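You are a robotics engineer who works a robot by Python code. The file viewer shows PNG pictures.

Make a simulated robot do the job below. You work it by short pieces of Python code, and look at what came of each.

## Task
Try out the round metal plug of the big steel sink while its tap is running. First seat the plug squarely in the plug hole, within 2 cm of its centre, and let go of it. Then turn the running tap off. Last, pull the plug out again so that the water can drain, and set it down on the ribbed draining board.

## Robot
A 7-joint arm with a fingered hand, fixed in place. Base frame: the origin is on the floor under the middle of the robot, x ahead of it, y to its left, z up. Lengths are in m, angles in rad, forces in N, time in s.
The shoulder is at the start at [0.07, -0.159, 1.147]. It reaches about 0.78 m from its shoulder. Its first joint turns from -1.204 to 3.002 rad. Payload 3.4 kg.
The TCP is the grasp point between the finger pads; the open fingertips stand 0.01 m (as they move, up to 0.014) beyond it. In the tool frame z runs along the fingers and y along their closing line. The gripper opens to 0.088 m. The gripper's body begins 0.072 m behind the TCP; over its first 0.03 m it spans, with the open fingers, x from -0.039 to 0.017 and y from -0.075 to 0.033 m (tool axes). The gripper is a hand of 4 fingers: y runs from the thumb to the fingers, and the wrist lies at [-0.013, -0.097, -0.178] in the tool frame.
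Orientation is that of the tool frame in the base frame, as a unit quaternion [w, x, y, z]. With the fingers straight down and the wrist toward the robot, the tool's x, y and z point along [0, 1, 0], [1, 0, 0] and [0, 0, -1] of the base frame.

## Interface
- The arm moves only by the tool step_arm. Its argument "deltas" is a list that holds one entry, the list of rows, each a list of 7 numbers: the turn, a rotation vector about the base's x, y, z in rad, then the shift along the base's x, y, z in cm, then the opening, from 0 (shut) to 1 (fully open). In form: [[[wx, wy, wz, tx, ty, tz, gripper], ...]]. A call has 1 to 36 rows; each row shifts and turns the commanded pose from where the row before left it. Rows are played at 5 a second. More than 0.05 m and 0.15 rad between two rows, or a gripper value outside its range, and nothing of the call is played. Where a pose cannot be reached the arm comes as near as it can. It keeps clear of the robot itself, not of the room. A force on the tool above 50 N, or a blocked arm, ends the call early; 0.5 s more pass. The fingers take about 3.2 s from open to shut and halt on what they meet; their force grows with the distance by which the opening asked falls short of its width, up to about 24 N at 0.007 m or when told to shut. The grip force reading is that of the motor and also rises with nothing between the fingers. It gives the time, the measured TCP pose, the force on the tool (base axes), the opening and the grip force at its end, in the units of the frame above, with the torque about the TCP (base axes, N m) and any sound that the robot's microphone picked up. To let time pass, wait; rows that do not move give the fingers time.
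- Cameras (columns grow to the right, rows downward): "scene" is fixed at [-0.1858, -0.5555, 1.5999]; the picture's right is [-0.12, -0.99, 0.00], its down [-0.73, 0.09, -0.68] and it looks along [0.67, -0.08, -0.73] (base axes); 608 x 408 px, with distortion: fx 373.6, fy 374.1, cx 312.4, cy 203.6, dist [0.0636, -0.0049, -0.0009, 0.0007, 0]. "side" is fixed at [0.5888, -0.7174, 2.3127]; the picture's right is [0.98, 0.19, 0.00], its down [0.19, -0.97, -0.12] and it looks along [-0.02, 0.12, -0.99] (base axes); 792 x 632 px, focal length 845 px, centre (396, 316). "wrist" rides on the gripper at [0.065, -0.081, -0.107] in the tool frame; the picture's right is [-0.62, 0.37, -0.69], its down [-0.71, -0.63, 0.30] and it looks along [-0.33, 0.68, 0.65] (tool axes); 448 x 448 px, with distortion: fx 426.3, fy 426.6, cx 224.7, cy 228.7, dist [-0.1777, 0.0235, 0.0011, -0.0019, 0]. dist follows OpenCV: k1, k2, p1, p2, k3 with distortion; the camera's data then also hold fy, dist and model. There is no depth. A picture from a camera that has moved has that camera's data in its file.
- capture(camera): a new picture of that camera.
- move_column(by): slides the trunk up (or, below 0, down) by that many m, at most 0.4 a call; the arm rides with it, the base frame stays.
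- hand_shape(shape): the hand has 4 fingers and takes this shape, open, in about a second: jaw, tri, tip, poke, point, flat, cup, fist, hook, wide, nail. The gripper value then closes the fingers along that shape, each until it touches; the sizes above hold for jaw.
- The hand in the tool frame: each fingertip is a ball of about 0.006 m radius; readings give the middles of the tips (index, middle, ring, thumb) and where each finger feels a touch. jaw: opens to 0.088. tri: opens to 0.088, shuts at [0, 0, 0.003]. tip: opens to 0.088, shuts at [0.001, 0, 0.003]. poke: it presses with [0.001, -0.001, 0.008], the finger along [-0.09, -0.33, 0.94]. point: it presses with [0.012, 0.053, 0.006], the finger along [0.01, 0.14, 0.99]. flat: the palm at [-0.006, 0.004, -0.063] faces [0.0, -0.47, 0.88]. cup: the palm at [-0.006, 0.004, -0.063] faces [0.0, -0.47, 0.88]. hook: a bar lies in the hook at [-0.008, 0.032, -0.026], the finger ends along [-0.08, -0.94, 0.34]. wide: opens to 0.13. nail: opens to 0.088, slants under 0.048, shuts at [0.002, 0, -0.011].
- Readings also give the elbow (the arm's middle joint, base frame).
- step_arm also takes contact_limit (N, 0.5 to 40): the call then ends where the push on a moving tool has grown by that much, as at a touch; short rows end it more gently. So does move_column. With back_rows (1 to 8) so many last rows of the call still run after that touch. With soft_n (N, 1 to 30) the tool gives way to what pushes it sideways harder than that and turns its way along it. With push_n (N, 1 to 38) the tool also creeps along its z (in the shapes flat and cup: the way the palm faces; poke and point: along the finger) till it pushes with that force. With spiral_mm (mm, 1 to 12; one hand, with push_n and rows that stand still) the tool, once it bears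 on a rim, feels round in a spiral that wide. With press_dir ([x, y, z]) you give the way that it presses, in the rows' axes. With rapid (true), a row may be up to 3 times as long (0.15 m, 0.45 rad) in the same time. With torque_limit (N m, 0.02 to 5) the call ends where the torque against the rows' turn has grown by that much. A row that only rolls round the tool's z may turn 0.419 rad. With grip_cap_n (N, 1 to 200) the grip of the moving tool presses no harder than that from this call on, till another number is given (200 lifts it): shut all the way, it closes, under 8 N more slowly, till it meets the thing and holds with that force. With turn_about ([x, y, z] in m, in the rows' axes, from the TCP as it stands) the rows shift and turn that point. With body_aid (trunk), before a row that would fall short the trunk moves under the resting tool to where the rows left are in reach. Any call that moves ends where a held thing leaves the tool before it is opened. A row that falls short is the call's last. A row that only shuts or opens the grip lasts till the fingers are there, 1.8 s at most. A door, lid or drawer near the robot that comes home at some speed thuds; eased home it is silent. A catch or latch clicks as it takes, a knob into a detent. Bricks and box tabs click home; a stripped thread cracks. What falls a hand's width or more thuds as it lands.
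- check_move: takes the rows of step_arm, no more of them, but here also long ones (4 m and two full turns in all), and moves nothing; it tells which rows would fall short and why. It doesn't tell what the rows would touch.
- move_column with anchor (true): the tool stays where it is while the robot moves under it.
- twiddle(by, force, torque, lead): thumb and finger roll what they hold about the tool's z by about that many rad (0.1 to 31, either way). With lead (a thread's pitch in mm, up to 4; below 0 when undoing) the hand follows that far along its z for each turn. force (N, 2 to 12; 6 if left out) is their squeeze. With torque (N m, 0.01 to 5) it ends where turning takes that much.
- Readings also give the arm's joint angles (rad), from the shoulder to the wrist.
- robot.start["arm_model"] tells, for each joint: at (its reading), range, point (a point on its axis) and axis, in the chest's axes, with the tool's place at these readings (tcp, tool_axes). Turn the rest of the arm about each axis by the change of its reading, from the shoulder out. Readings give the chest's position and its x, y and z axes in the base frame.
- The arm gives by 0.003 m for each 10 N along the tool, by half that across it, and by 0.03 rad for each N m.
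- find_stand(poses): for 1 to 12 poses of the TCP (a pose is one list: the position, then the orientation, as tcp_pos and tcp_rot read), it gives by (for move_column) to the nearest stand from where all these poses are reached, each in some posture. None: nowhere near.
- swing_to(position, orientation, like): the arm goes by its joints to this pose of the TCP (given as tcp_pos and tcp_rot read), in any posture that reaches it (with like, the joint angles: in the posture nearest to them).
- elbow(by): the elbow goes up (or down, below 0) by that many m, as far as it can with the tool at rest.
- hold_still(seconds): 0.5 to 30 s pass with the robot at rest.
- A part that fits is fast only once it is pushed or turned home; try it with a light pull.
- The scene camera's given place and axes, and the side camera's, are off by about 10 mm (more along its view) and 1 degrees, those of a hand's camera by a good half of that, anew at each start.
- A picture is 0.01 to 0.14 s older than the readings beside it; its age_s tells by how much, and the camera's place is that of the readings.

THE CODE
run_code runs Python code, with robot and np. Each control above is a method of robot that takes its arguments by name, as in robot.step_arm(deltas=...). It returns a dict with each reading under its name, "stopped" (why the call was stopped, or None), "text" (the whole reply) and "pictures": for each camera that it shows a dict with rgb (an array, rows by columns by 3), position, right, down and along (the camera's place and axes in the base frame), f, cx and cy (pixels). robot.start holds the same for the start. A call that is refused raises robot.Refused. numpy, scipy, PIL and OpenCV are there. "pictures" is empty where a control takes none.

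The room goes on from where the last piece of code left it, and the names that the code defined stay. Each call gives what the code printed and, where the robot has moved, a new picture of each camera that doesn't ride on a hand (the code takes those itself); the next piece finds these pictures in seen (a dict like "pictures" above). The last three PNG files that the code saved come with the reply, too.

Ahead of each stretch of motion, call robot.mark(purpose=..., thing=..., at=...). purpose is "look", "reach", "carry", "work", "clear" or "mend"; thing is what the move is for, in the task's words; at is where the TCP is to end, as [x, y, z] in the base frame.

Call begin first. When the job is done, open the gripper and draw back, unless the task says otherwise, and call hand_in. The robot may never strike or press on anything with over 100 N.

Request:
begin()

```text
The code runs in /workdir/runs/start0.
time_s: 0.0
tcp_pos: [0.4064, -0.3708, 1.2332]
tcp_rot: [-0.001, 0.707, 0.707, 0.001]
force: [0.1, -0.5, 0.4]
ft_torque: [-0.02, -0.04, 0.02]
grip_width: 0.0877
grasp_force: 0.0
shape: jaw
fingertips: [[0.0051, 0.0488, 0.0018], [-0.0097, 0.05, 0.0036], [-0.023, 0.0495, -0.0006], [0.0005, -0.0498, 0.0009]]
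joint angles: [2.934, -0.157, -0.976, 1.707, -2.29, 1.134, 1.979]
elbow: [0.1446, -0.1403, 1.4189]
trunk travel left (down, up): [-0.77, 0.07]
chest position: [0.0011, -0.0014, 1.1469]
chest axes: [[1.0, -0.0004, -0.0001], [0.0004, 1.0, 0.0012], [0.0001, -0.0012, 1.0]]
at 0 s; pictures: scene, side
```

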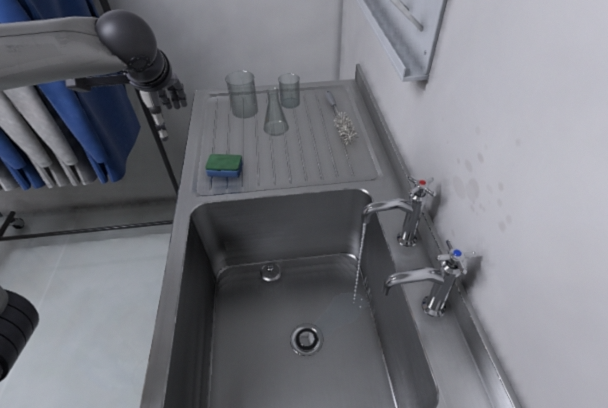

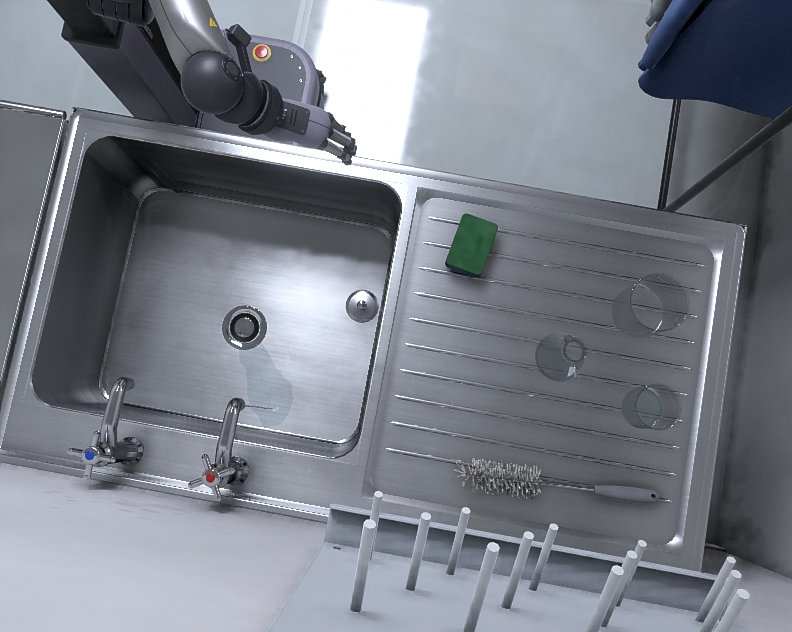

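```python
import numpy as np, cv2
from PIL import Image
s=robot.start
for k,v in s.items():
    if k not in('pictures',): print(k,':',v)
for c,p in s['pictures'].items():
    print(c,{k:v for k,v in p.items() if k!='rgb'})
def crop(pic,box,scale,name):
    im=Image.fromarray(pic['rgb'] if isinstance(pic,dict) else pic).crop(box)
    im=im.resize((int(im.width*scale),int(im.height*scale)),Image.BICUBIC); im.save(name)
P0=s['pictures']
crop(P0['side'],(200,260,420,380),5,'a.png')
crop(P0['scene'],(240,240,360,370),7,'b.png')
w=robot.capture(camera='wrist'); print({k:v for k,v in w['pictures']['wrist'].items() if k!='rgb'})
crop(w['pictures']['wrist'],(0,0,448,448),2,'c.png')
```

```text
stopped : None
text : time_s: 0.0
tcp_pos: [0.4064, -0.3708, 1.2332]
tcp_rot: [-0.001, 0.707, 0.707, 0.001]
force: [0.1, -0.5, 0.4]
ft_torque: [-0.02, -0.04, 0.02]
grip_width: 0.0877
grasp_force: 0.0
shape: jaw
fingertips: [[0.0051, 0.0488, 0.0018], [-0.0097, 0.05, 0.0036], [-0.023, 0.0495, -0.0006], [0.0005, -0.0498, 0.0009]]
joint angles: [2.934, -0.157, -0.976, 1.707, -2.29, 1.134, 1.979]
elbow: [0.1446, -0.1403, 1.4189]
trunk travel left (down, up): [-0.77, 0.07]
chest position: [0.0011, -0.0014, 1.1469]
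chest axes: [[1.0, -0.0004, -0.0001], [0.0004, 1.0, 0.0012], [0.0001, -0.0012, 1.0]]
time_s : 0.0
tcp_pos : [0.4064, -0.3708, 1.2332]
tcp_rot : [-0.001, 0.707, 0.707, 0.001]
force : [0.1, -0.5, 0.4]
ft_torque : [-0.02, -0.04, 0.02]
grip_width : 0.0877
grasp_force : 0.0
shape : jaw
fingertips : [[0.0051, 0.0488, 0.0018], [-0.0097, 0.05, 0.0036], [-0.023, 0.0495, -0.0006], [0.0005, -0.0498, 0.0009]]
joint angles : [2.934, -0.157, -0.976, 1.707, -2.29, 1.134, 1.979]
elbow : [0.1446, -0.1403, 1.4189]
trunk travel left (down, up) : [-0.77, 0.07]
chest position : [0.0011, -0.0014, 1.1469]
chest axes : [[1.0, -0.0004, -0.0001], [0.0004, 1.0, 0.0012], [0.0001, -0.0012, 1.0]]
arm_model : {'at': [2.93303, -0.15621, -0.97581, 1.70641, -2.29005, 1.13411, 1.9799], 'range': [[-1.15192, 2.96706], [-0.40143, 2.56563], [-2.56563, 2.56563], [0.03491, 2.51327], [-2.86234, 2.86234], [-2.00713, 2.00713], [-3.00197, 3.00197]], 'point': [[0.0698, -0.0908, 0.0004], [0.0698, -0.1574, 0.0005], [0.087, -0.1443, 0.0816], [0.1434, -0.137, 0.2711], [0.2021, -0.2135, 0.2873], [0.3099, -0.3788, 0.2635], [0.343, -0.3789, 0.2196]], 'axis': [[0.0, -1.0, 0.0012], [0.9784, -0.0002, -0.2068], [0.2043, 0.1567, 0.9663], [0.7922, 0.5533, -0.2573], [0.5421, -0.8317, -0.1196], [0.7327, 0.3982, 0.5518], [0.602, -0.0012, -0.7985]], 'slides': [False, False, False, False, False, False, False], 'tcp': [0.4068, -0.3665, 0.0857], 'tool_axes': [[0.0003, 1.0, -0.0013], [1.0, -0.0003, 0.0003], [0.0003, -0.0013, -1.0]]}
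scene {'position': array([-0.1858, -0.5555,  1.5999]), 'right': array([-0.1186, -0.9929,  0.    ]), 'down': array([-0.729 ,  0.0871, -0.6789]), 'along': array([ 0.6742, -0.0805, -0.7342]), 'f': 373.6, 'cx': 312.4, 'cy': 203.6, 'fy': 374.1, 'dist': array([ 0.0636, -0.0049, -0.0009,  0.0007,  0.    ]), 'model': 'radial', 'age_s': 0.019}
wrist {'position': array([ 0.3259, -0.3051,  1.3388]), 'right': array([ 0.3668, -0.6212,  0.6924]), 'down': array([-0.6314, -0.713 , -0.3052]), 'along': array([ 0.6833, -0.3252, -0.6537]), 'f': 426.3, 'cx': 224.7, 'cy': 228.7, 'fy': 426.6, 'dist': array([-0.1777,  0.0235,  0.0011, -0.0019,  0.    ]), 'model': 'radial', 'age_s': 0.03}
side {'position': array([ 0.5888, -0.7174,  2.3127]), 'right': array([0.9813, 0.1924, 0.    ]), 'down': array([ 0.1909, -0.9736, -0.1249]), 'along': array([-0.024 ,  0.1226, -0.9922]), 'f': 844.9, 'cx': 396.0, 'cy': 316.0, 'age_s': 0.04}
{'position': array([ 0.3259, -0.3051,  1.3388]), 'right': array([ 0.3668, -0.6212,  0.6924]), 'down': array([-0.6314, -0.713 , -0.3052]), 'along': array([ 0.6833, -0.3252, -0.6537]), 'f': 426.3, 'cx': 224.7, 'cy': 228.7, 'fy': 426.6, 'dist': array([-0.1777,  0.0235,  0.0011, -0.0019,  0.    ]), 'model': 'radial', 'age_s': 0.03}
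at 0 s; pictures: a.png, b.png, c.png
```

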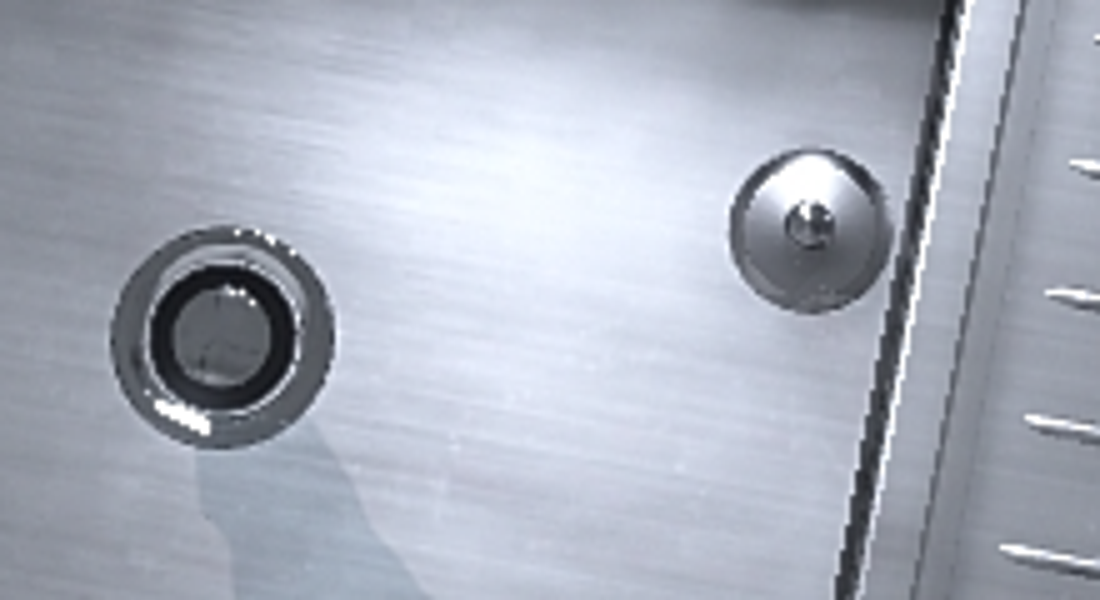

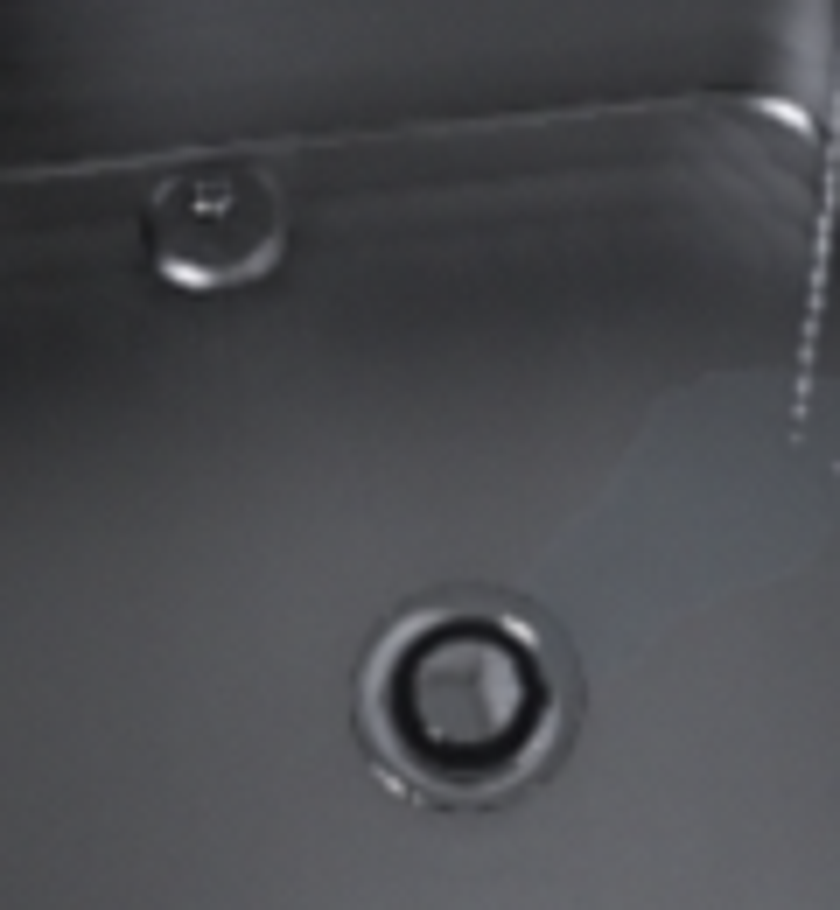

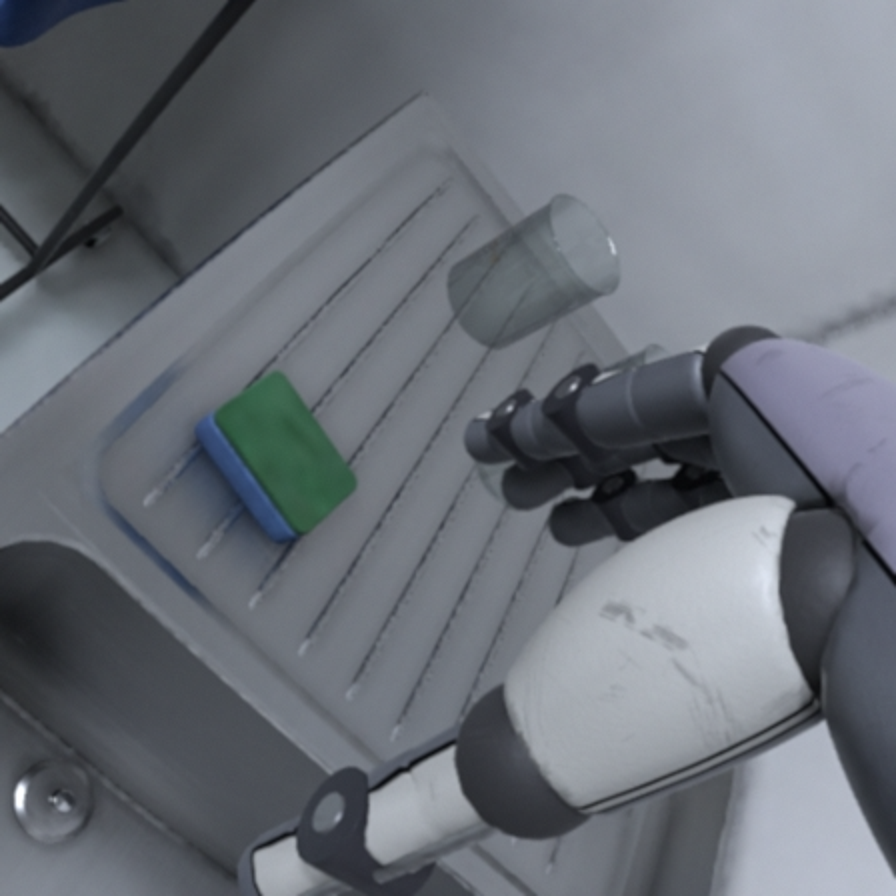

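```python
W0=w['pictures']['wrist']
def KD(p):
    K=np.array([[p['f'],0,p['cx']],[0,p.get('fy',p['f']),p['cy']],[0,0,1.]])
    return K,np.array(p.get('dist',np.zeros(5)),float)
def ray(p,uv):
    K,D=KD(p)
    n=cv2.undistortPointsIter(np.array([[uv]],float),K,D,None,None,(3,50,1e-9))[0,0]
    d=n[0]*np.array(p['right'])+n[1]*np.array(p['down'])+np.array(p['along'])
    return np.array(p['position'],float),d/np.linalg.norm(d)
def proj(p,X):
    K,D=KD(p); X=np.atleast_2d(np.array(X,float))
    Rm=np.array([p['right'],p['down'],p['along']])
    Xc=(X-p['position'])@Rm.T
    return cv2.projectPoints(Xc,np.zeros(3),np.zeros(3),K,D)[0][:,0]
def onz(p,uv,z):
    o,d=ray(p,uv); return o+d*(z-o[2])/d[2]
def tri(*obs):
    A=np.zeros((3,3));b=np.zeros(3);rs=[]
    for p,uv in obs:
        o,d=ray(p,uv);M=np.eye(3)-np.outer(d,d);A+=M;b+=M@o;rs.append((o,M))
    X=np.linalg.solve(A,b)
    return X.round(4),[round(float(np.linalg.norm(M@(X-o))),4) for o,M in rs]
crop(P0['side'],(50,360,290,520),5,'a.png')
crop(P0['scene'],(345,160,485,330),6,'b.png')
crop(W0,(0,365,70,435),12,'c.png')
```

```text
at 0 s; pictures: a.png, b.png, c.png
```

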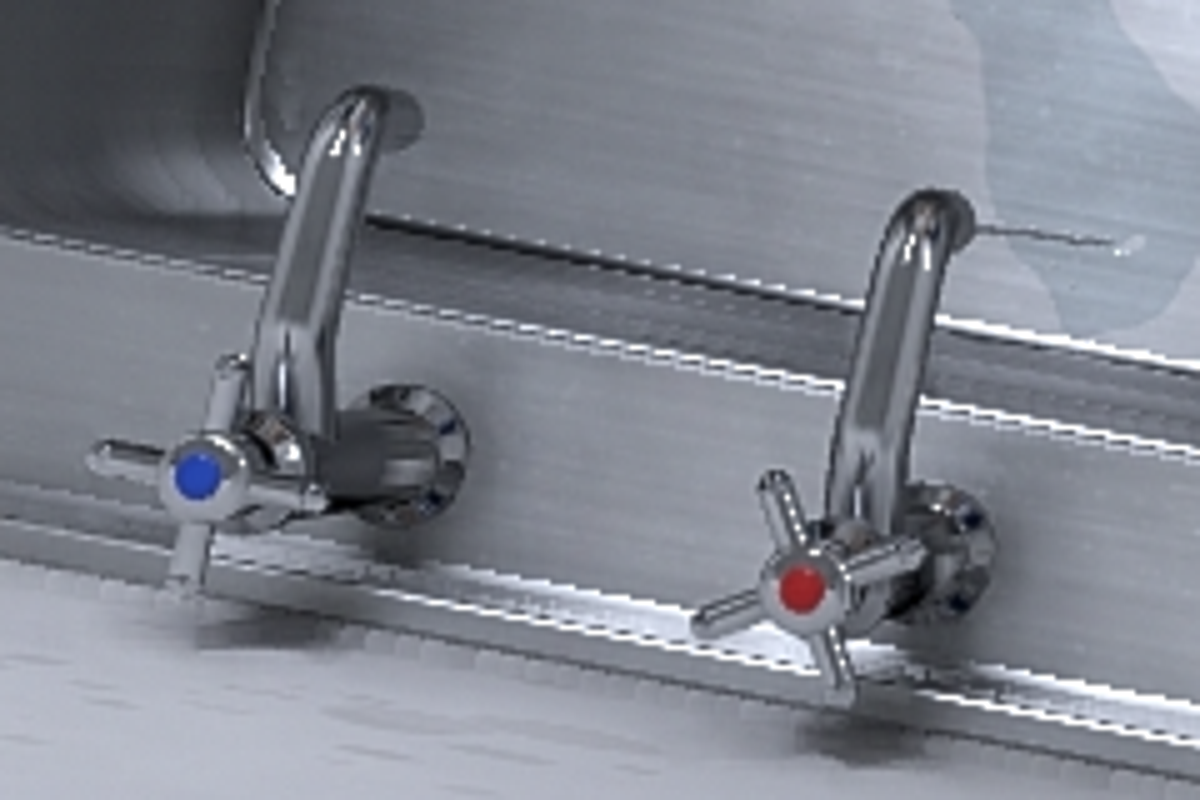

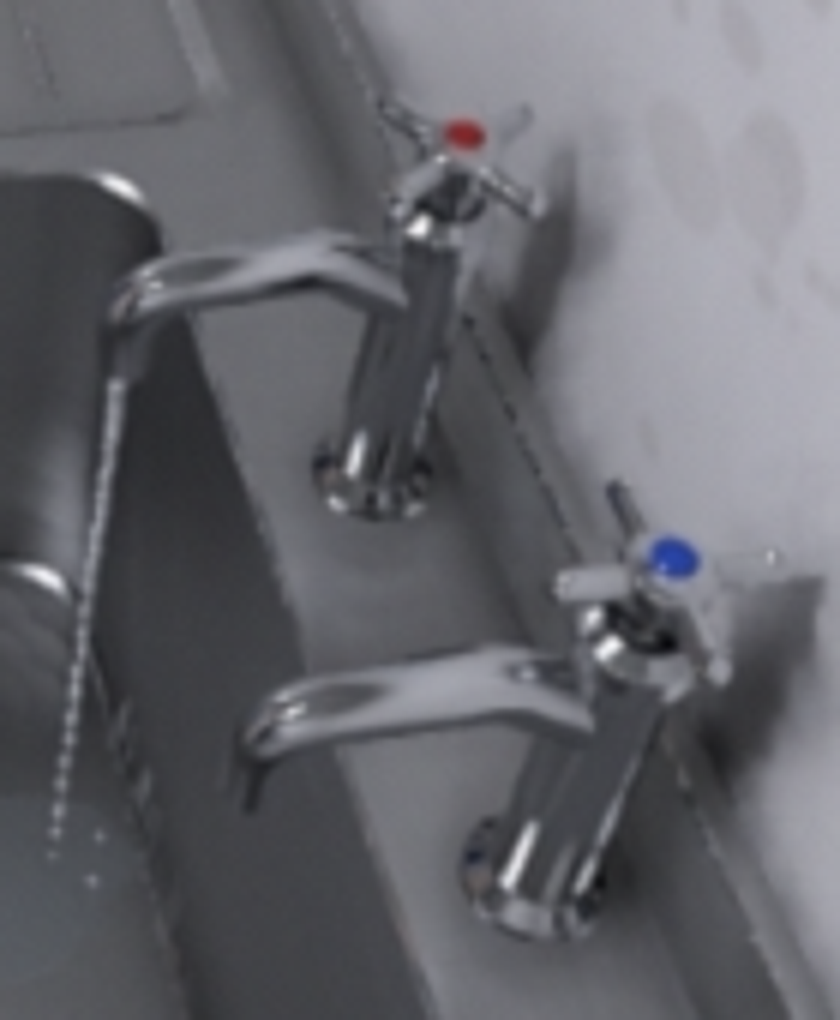

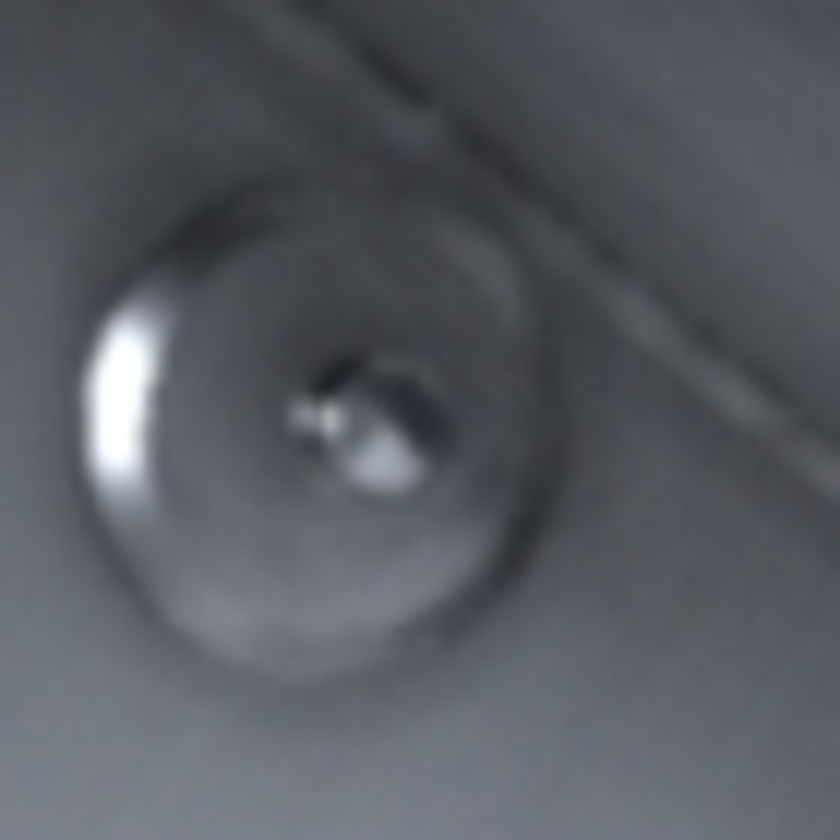

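```python
SC,SD=P0['scene'],P0['side']
def c2(box,sc,x,y): return (box[0]+x/sc-0.5,box[1]+y/sc-0.5)
pts={
'red':[(SD,c2((50,360),5,801,589)),(SC,c2((345,160),6,464,135))],
'blue':[(SD,c2((50,360),5,197,475)),(SC,c2((345,160),6,674,557))],
'redbase':[(SD,c2((50,360),5,930,552)),(SC,c2((345,160),6,373,473))],
'bluebase':[(SD,c2((50,360),5,400,455)),(SC,c2((345,160),6,535,872))],
'hole':[(SD,c2((200,260),5,223,337)),(SC,c2((240,240),7,468,696))],
'knob':[(SD,c2((200,260),5,810,224)),(SC,c2((240,240),7,211,196)),(W0,c2((0,365),12,385,428))],
'plug':[(SD,c2((200,260),5,811,230)),(SC,c2((240,240),7,215,222)),(W0,c2((0,365),12,322,428))],
'stream':[(SD,c2((50,360),5,1125,245)),(SC,c2((345,160),6,54,856))],
'spout':[(SD,c2((50,360),5,948,224)),(SC,c2((345,160),6,120,375))],
}
for k,o in pts.items(): print(k,*tri(*o))
crop(SD,(370,160,770,580),2.5,'a.png')
crop(SC,(170,55,400,225),5,'b.png')
crop(W0,(0,20,330,448),2.5,'c.png')
```

```text
red [ 0.3389 -0.8457  1.0643] [0.0017, 0.0017]
blue [ 0.16   -0.8476  1.0679] [0.0014, 0.0014]
redbase [ 0.3396 -0.8476  0.8744] [0.0008, 0.0008]
bluebase [ 0.16   -0.8495  0.8818] [0.0006, 0.0006]
hole [ 0.2444 -0.5881  0.5852] [0.0019, 0.0019]
knob [ 0.4712 -0.5048  0.6232] [0.0072, 0.0091, 0.0115]
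plug [ 0.4708 -0.5044  0.602 ] [0.0071, 0.0084, 0.0108]
stream [ 0.3399 -0.7394  0.5804] [0.002, 0.002]
spout [ 0.3373 -0.7367  0.9541] [0.0008, 0.0008]
at 0 s; pictures: a.png, b.png, c.png
```

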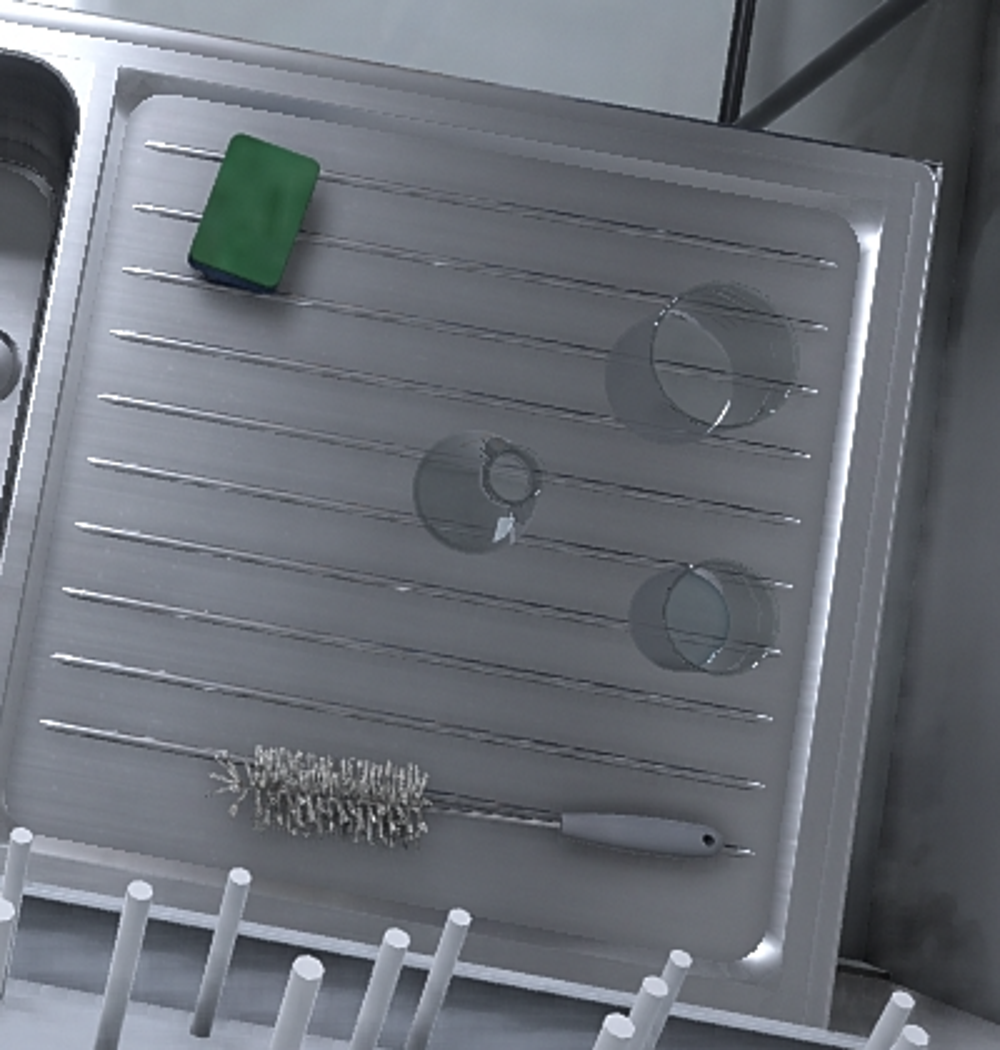

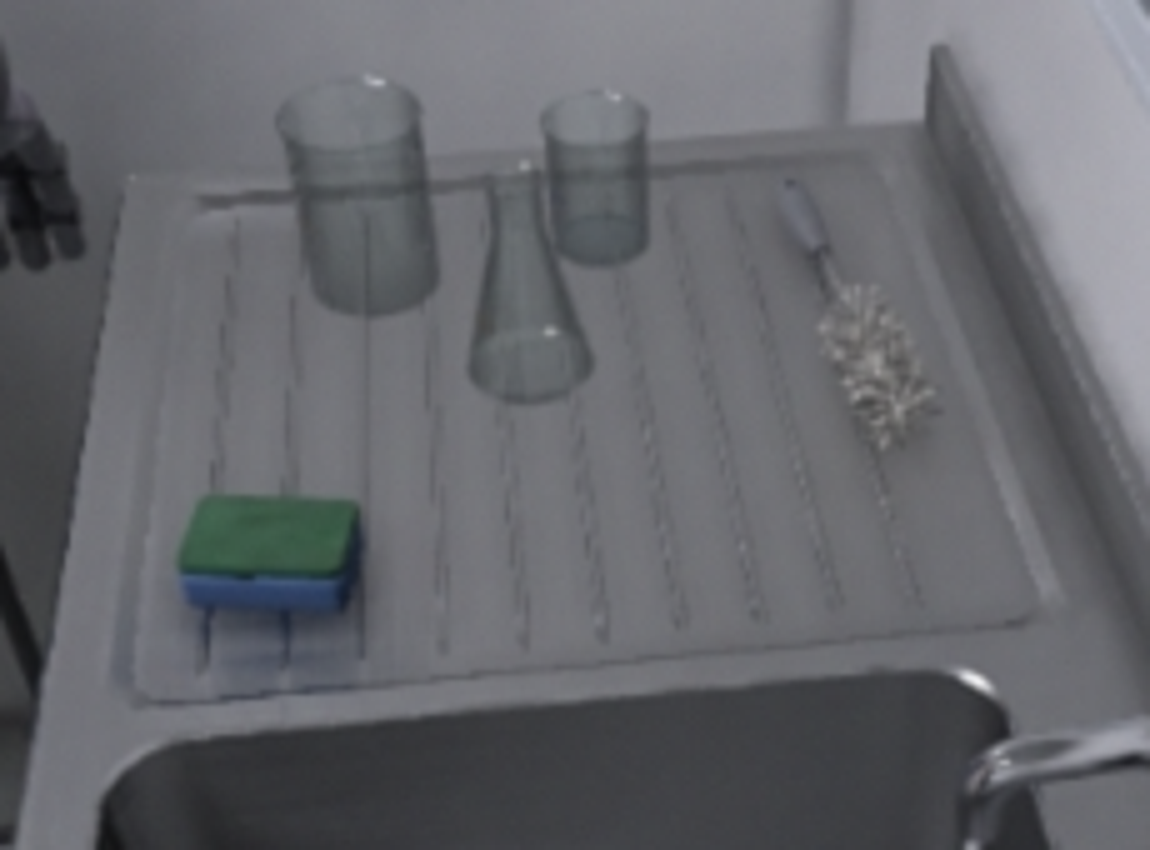

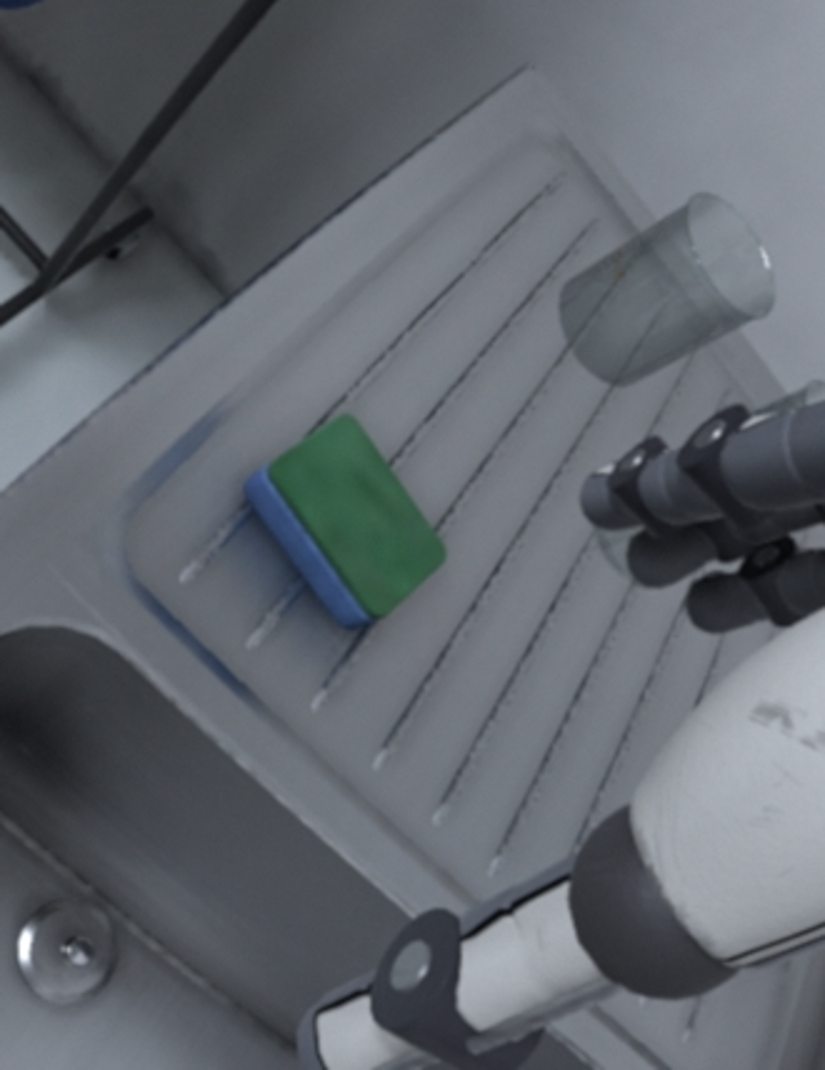

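```python
from scipy.spatial.transform import Rotation as Rot
from PIL import ImageDraw
def Rq(q): return Rot.from_quat([q[1],q[2],q[3],q[0]])
def qR(R): 
    q=R.as_quat(); return [float(q[3]),float(q[0]),float(q[1]),float(q[2])]
def tips(r): return np.array(r['tcp_pos'])+Rq(r['tcp_rot']).apply(r['fingertips'])
def cropm(pic,box,scale,name,X=None,gam=1.0,uv=None):
    a=(255*(pic['rgb']/255.)**gam).astype(np.uint8)
    im=Image.fromarray(a).crop(box); im=im.resize((int(im.width*scale),int(im.height*scale)),Image.BICUBIC)
    d=ImageDraw.Draw(im)
    if X is not None: uv=proj(pic,X)
    if uv is not None:
        for u,v in uv:
            x=(u+.5-box[0])*scale;y=(v+.5-box[1])*scale
            d.ellipse([x-2,y-2,x+2,y+2],fill=(255,0,0))
    im.save(name)
T0=tips(s);print(T0,proj(SD,T0),proj(SC,T0),proj(W0,T0))
cropm(SD,(270,90,380,180),9,'a.png',T0,.7)
cropm(SC,(120,50,210,150),9,'b.png',T0,.7)
cropm(W0,(0,0,448,448),2,'c.png',T0,.8)
```

```text
[[ 0.4552     -0.36569493  1.23141443]
 [ 0.4564     -0.38048978  1.22957257]
 [ 0.4559     -0.39380161  1.23373493]
 [ 0.3566     -0.37029746  1.23230142]] [[348.11206978 140.19820225]
 [346.85144995 151.41679126]
 [344.28177667 159.93475866]
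 [274.49954217 129.44127898]] [[166.63062008  92.76996022]
 [175.4543753   92.92314526]
 [182.35916143  90.61721416]
 [161.16693926 124.36464728]] [[250.29292388 215.16753383]
 [268.51169621 239.49299272]
 [292.98089345 258.81587118]
 [145.07499122 444.23780284]]
at 0 s; pictures: a.png, b.png, c.png
```

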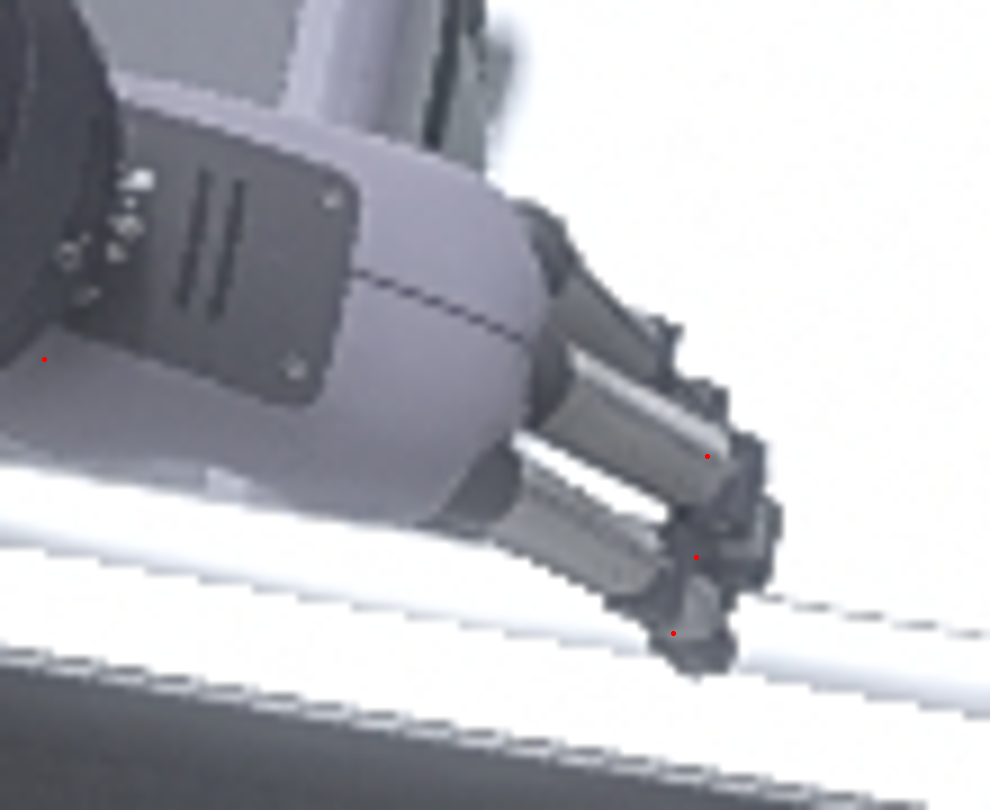

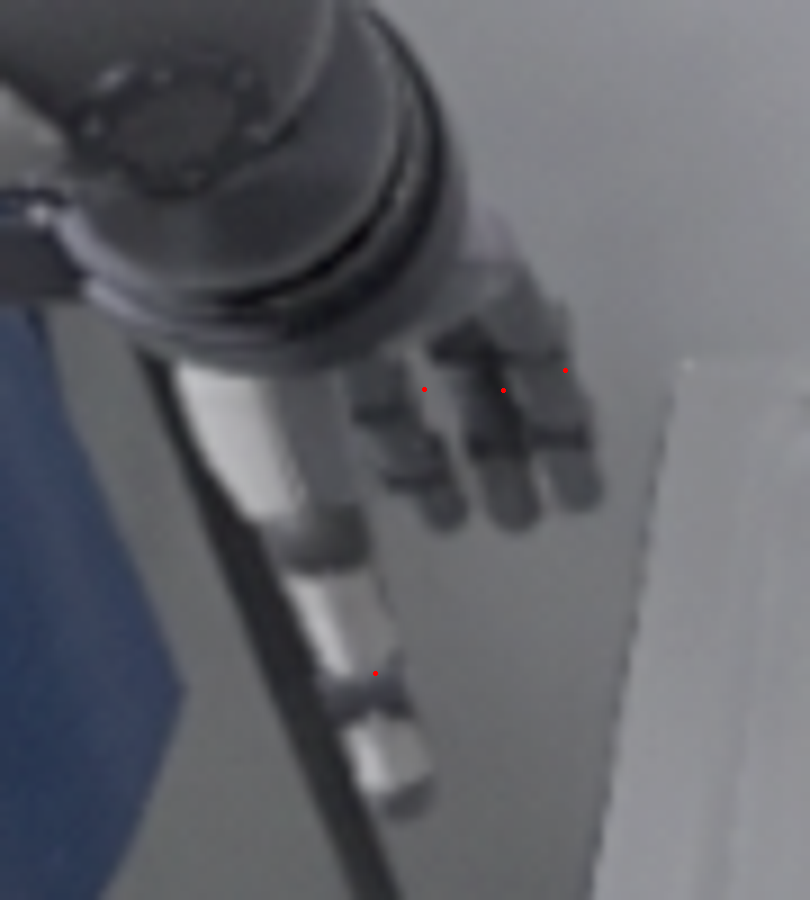

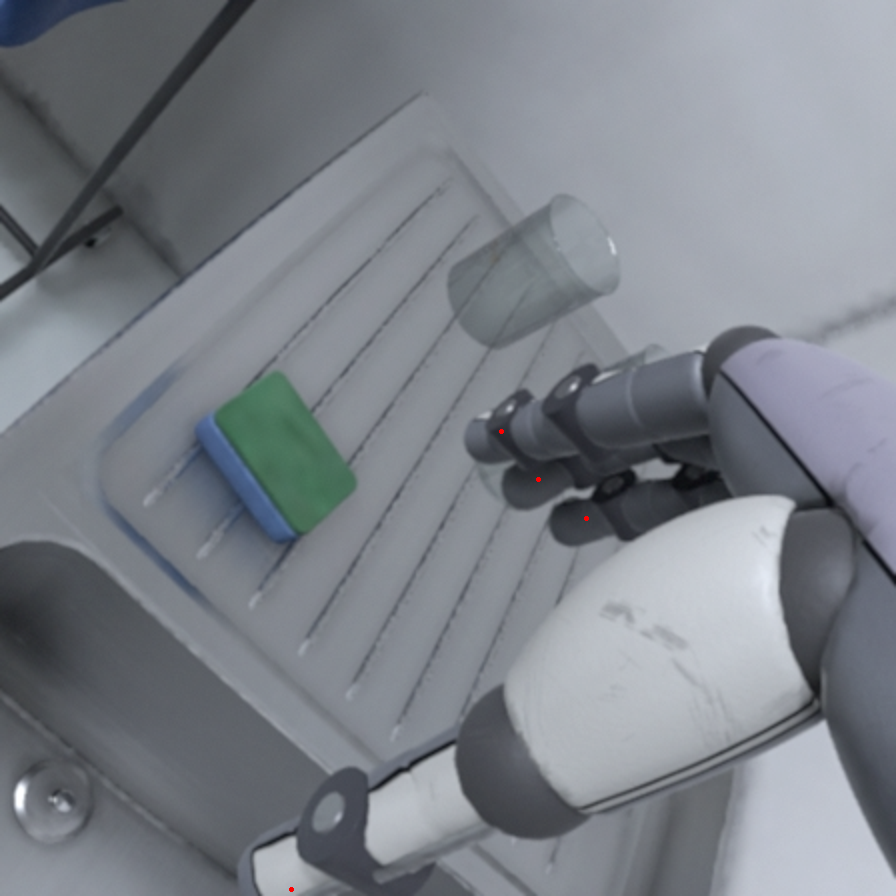

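```python
from scipy.optimize import least_squares
SC['cam']='scene';SD['cam']='side';W0['cam']='wrist'
a=lambda x,y:(SD,c2((370,160),2.5,x,y)); b=lambda x,y:(SC,c2((170,55),5,x,y)); c=lambda x,y:(W0,c2((0,20),2.5,x,y))
ra=[(146,144),(134,206),(123,269),(111,332),(99,396),(87,459),(76,524),(63,590),(52,656),(40,722)]
rb=[(203,677),(284,672),(362,665),(442,657),(523,649),(603,641),(682,632),(760,624),(840,614),(921,606)]
rc=[(181,582),(247,647),(312,710),(375,768),(435,824),(491,875)]
for i in range(10):
    pts['rib%d'%i]=[a(*ra[i]),b(*rb[i])]+([c(*rc[i])] if i<6 else [])
pts['far0']=[a(838,265),b(238,217),c(566,173)]
pts['far1']=[a(829,328),c(600,217)]
pts['corner']=[a(940,164),b(130,176),c(527,66)]
pts['sponge']=[a(256,211),b(271,535),c(358,512)]
pts['brushhole']=[a(708,839),b(790,184)]
pts['beaker']=[a(724,356),b(350,113),c(731,256)]
pts['flask']=[a(511,476),b(513,178)]
pts['beaker2']=[a(720,617),b(595,118)]
known=[(T0[0],SC,c2((120,50),9,444,508)),(T0[1],SC,c2((120,50),9,514,508)),(T0[2],SC,c2((120,50),9,578,488)),(T0[3],SC,c2((120,50),9,400,790)),
 (T0[0],W0,(488/2-.5,439/2-.5)),(T0[1],W0,(526/2-.5,486/2-.5)),(T0[2],W0,(574/2-.5,523/2-.5))]
CAMI={'scene':0,'side':1,'wrist':2}
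def fix(p,cp=None):
    cp=CP if cp is None else cp
    e=cp[CAMI[p['cam']]]
    M=np.array([p['right'],p['down'],p['along']]).T
    M2=M@Rot.from_rotvec(e[3:]).as_matrix()
    q=dict(p);q['position']=np.array(p['position'])+M@e[:3];q['right'],q['down'],q['along']=M2.T
    return q
CP=np.zeros((3,6))
def extra(X):
    r=[]
    r+=list((X['red'][:2]-X['redbase'][:2])/.002)+list((X['blue'][:2]-X['bluebase'][:2])/.002)+list((X['stream'][:2]-X['spout'][:2])/.004)
    r+=[(X['rib%d'%i][2]-X['rib4'][2])/.001 for i in range(10)]
    r+=[(X['redbase'][2]-X['bluebase'][2])/.002,(X['redbase'][2]-X['corner'][2]-.005)/.004]
    return r
def bundle(show=True):
    global CP,XX
    names=list(pts)
    x0=np.concatenate([CP.ravel()]+[tri(*pts[n])[0] for n in names])
    sig=np.array([[.007,.007,.012,.012,.012,.012]]*2+[[.004,.004,.007,.007,.007,.007]])
    def f(x):
        cp=x[:18].reshape(3,6);X=dict(zip(names,x[18:].reshape(-1,3)))
        cache={}
        def F(p):
            if id(p) not in cache: cache[id(p)]=fix(p,cp)
            return cache[id(p)]
        r=list((cp/sig).ravel())
        for n in names:
            for p,uv in pts[n]: r+=list((proj(F(p),X[n])[0]-uv)/(1.0 if p['cam']=='wrist' else .7))
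        for Y,p,uv in known: r+=list((proj(F(p),Y)[0]-uv)/(2.5 if p['cam']=='wrist' else 1))
        return np.array(r+extra(X))
    o=least_squares(f,x0,loss='soft_l1',f_scale=2.,x_scale=.01)
    CP=o.x[:18].reshape(3,6);XX=dict(zip(names,o.x[18:].reshape(-1,3)))
    sd=np.sqrt(np.diag(np.linalg.inv(o.jac.T@o.jac)))[18:].reshape(-1,3)
    print('cost',o.cost,len(o.fun),len(x0));print(CP.round(4))
    for n,e in zip(names,sd):
        if show is True or n in show: print(n,XX[n].round(4),e.round(4))
bundle()
```

```text
cost 13.05321291651935 182 99
[[-0.0008 -0.0049 -0.0093  0.0161 -0.0004  0.0157]
 [ 0.0012 -0.0008  0.0047  0.002  -0.0068  0.0156]
 [ 0.003   0.0001 -0.0072  0.0091 -0.0047  0.0023]]
red [ 0.3324 -0.8386  1.0911] [0.0038 0.0044 0.0034]
blue [ 0.1563 -0.8382  1.0925] [0.0041 0.0047 0.0037]
redbase [ 0.3326 -0.8382  0.9115] [0.004  0.0047 0.005 ]
bluebase [ 0.1567 -0.8384  0.9129] [0.0043 0.0049 0.0051]
hole [ 0.2432 -0.5835  0.6371] [0.0039 0.0035 0.009 ]
knob [ 0.4672 -0.5     0.6599] [0.0041 0.0028 0.0082]
plug [ 0.4667 -0.4995  0.6395] [0.0042 0.0028 0.0085]
stream [ 0.3338 -0.7312  0.6324] [0.0042 0.0043 0.0089]
spout [ 0.3323 -0.7314  0.9857] [0.0036 0.0037 0.0043]
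rib0 [ 0.5687 -0.3656  0.9054] [0.0038 0.0019 0.0045]
rib1 [ 0.5682 -0.409   0.9052] [0.0038 0.0019 0.0045]
rib2 [ 0.5681 -0.4526  0.9052] [0.0038 0.002  0.0045]
rib3 [ 0.5681 -0.4964  0.9054] [0.0038 0.0022 0.0045]
rib4 [ 0.5679 -0.5406  0.9055] [0.0038 0.0025 0.0045]
rib5 [ 0.5676 -0.584   0.9056] [0.0039 0.0027 0.0045]
rib6 [ 0.568  -0.6278  0.9055] [0.0041 0.0031 0.0045]
rib7 [ 0.5675 -0.672   0.9056] [0.0042 0.0034 0.0045]
rib8 [ 0.5682 -0.7163  0.9058] [0.0042 0.0037 0.0045]
rib9 [ 0.5681 -0.7605  0.9058] [0.0043 0.0041 0.0046]
far0 [ 1.0408 -0.3663  0.9069] [0.0076 0.0036 0.0057]
far1 [ 1.0405 -0.4097  0.9074] [0.0076 0.0036 0.006 ]
corner [ 1.0993 -0.2856  0.9072] [0.0082 0.004  0.0054]
sponge [ 0.6493 -0.4041  0.9331] [0.0042 0.002  0.0046]
brushhole [ 1.0045 -0.7562  0.9195] [0.0074 0.005  0.0063]
beaker [ 0.941  -0.4644  1.0284] [0.0063 0.0031 0.0043]
flask [ 0.8218 -0.5617  1.0428] [0.0053 0.0031 0.0043]
beaker2 [ 0.9695 -0.6197  0.9983] [0.0067 0.004  0.0053]
at 0 s; pictures: none, as the robot has not moved
```

```python
sd_,sc_=fix(SD),fix(SC)
for n,uv,z in [('rim front L',(130,139),.91),('rim front R',(370,178),.91),('rim far',(400,220),.91),('rim far2',(366,420),.91),('rim back',(300,453),.91),('rim back',(70,410),.91),('rim near',(36,370),.91),('rim near',(82,165),.91),('outer front',(400,165),.91),('outer front',(100,112),.91),
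 ('floor front',(250,204),.65),('floor front',(360,225),.65),('floor near',(120,280),.65),('floor back',(180,413),.65),
 ('upstand',(270,508),.96),('upstand',(30,463),.96),('rack corner',(329,506),1.2)]:
    print(n,onz(sd_,uv,z).round(3))
for n,uv,z in [('floor far',(270,261),.65),('floor far',(330,254),.65),('floor far',(270,261),.635),('floor far',(270,261),.66),('rim far',(270,197),.91)]:
    print(n,onz(sc_,uv,z).round(3))
print('rack',tri((sd_,(329,506)),(sc_,(404,68))))
print('upstand top',tri((sd_,(705,567)),(sc_,(357,64))))
for uv in [(774,472),(926,549),(843,705),(692,627)]:
    X=onz(sd_,c2((50,360),5,*uv),1.08);d=X-XX['red'];print('arm',X.round(4),np.hypot(*d[:2]),np.degrees(np.arctan2(d[1],d[0])))
for uv in [(233,355),(328,500),(183,598),(88,456)]:
    X=onz(sd_,c2((50,360),5,*uv),1.08);d=X-XX['blue'];print('barm',X.round(4),np.hypot(*d[:2]),np.degrees(np.arctan2(d[1],d[0])))
print('plug dia',np.linalg.norm(onz(sd_,c2((200,260),5,729,230),.645)-onz(sd_,c2((200,260),5,893,230),.645)))
print('knob dia',np.linalg.norm(onz(sd_,c2((200,260),5,785,224),.66)-onz(sd_,c2((200,260),5,835,224),.66)))
for x0,x1 in [(111,336),(140,306),(150,296),(172,274)]: print('hole dia',np.linalg.norm(onz(sd_,c2((200,260),5,x0,337),.637)-onz(sd_,c2((200,260),5,x1,337),.637)))
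cropm(SC,(0,0,608,408),2.2,'a.png',None,.7)
cropm(SD,(0,0,460,560),2.2,'b.png',None,.8)
```

```text
rim front L [ 0.041 -0.321  0.91 ]
rim front R [ 0.46  -0.317  0.91 ]
rim far [ 0.523 -0.38   0.91 ]
rim far2 [ 0.528 -0.72   0.91 ]
rim back [ 0.432 -0.792  0.91 ]
rim back [ 0.044 -0.791  0.91 ]
rim near [-0.026 -0.737  0.91 ]
rim near [-0.03  -0.381  0.91 ]
outer front [ 0.506 -0.285  0.91 ]
outer front [-0.02  -0.283  0.91 ]
floor front [ 0.208 -0.338  0.65 ]
floor front [ 0.434 -0.341  0.65 ]
floor near [-0.017 -0.536  0.65 ]
floor back [ 0.156 -0.773  0.65 ]
upstand [ 0.407 -0.881  0.96 ]
upstand [ 0.02  -0.881  0.96 ]
rack corner [ 0.514 -0.836  1.2  ]
floor far [ 0.497 -0.501  0.65 ]
floor far [ 0.498 -0.689  0.65 ]
floor far [ 0.508 -0.5    0.635]
floor far [ 0.49  -0.501  0.66 ]
rim far [ 0.515 -0.526  0.91 ]
rack (array([ 0.5168, -0.8315,  1.2393]), [0.0001, 0.0001])
upstand top (array([ 1.078 , -0.8602,  0.9757]), [0.0136, 0.0136])
arm [ 0.3155 -0.8088  1.08  ] 0.03424779691733594 119.41654046096463
arm [ 0.363  -0.8224  1.08  ] 0.03472675643086263 27.93939712951323
arm [ 0.3485 -0.8696  1.08  ] 0.0349501999002516 -62.426347839705485
arm [ 0.3014 -0.8559  1.08  ] 0.03542264603836568 -150.81239191558595
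barm [ 0.1545 -0.804   1.08  ] 0.034183580745814894 93.08224691763849
barm [ 0.1907 -0.8395  1.08  ] 0.034360286185655814 -2.2109180738751038
barm [ 0.1557 -0.874   1.08  ] 0.035868068049015156 -91.00078119552867
barm [ 0.1197 -0.8397  1.08  ] 0.03669836833817855 -177.6815867555268
plug dia 0.06524247400566821
knob dia 0.01971526895488726
hole dia 0.08986824503781324
hole dia 0.06630293027550373
hole dia 0.05831462503002311
hole dia 0.040740353992886634
at 0 s; pictures: a.png, b.png
```

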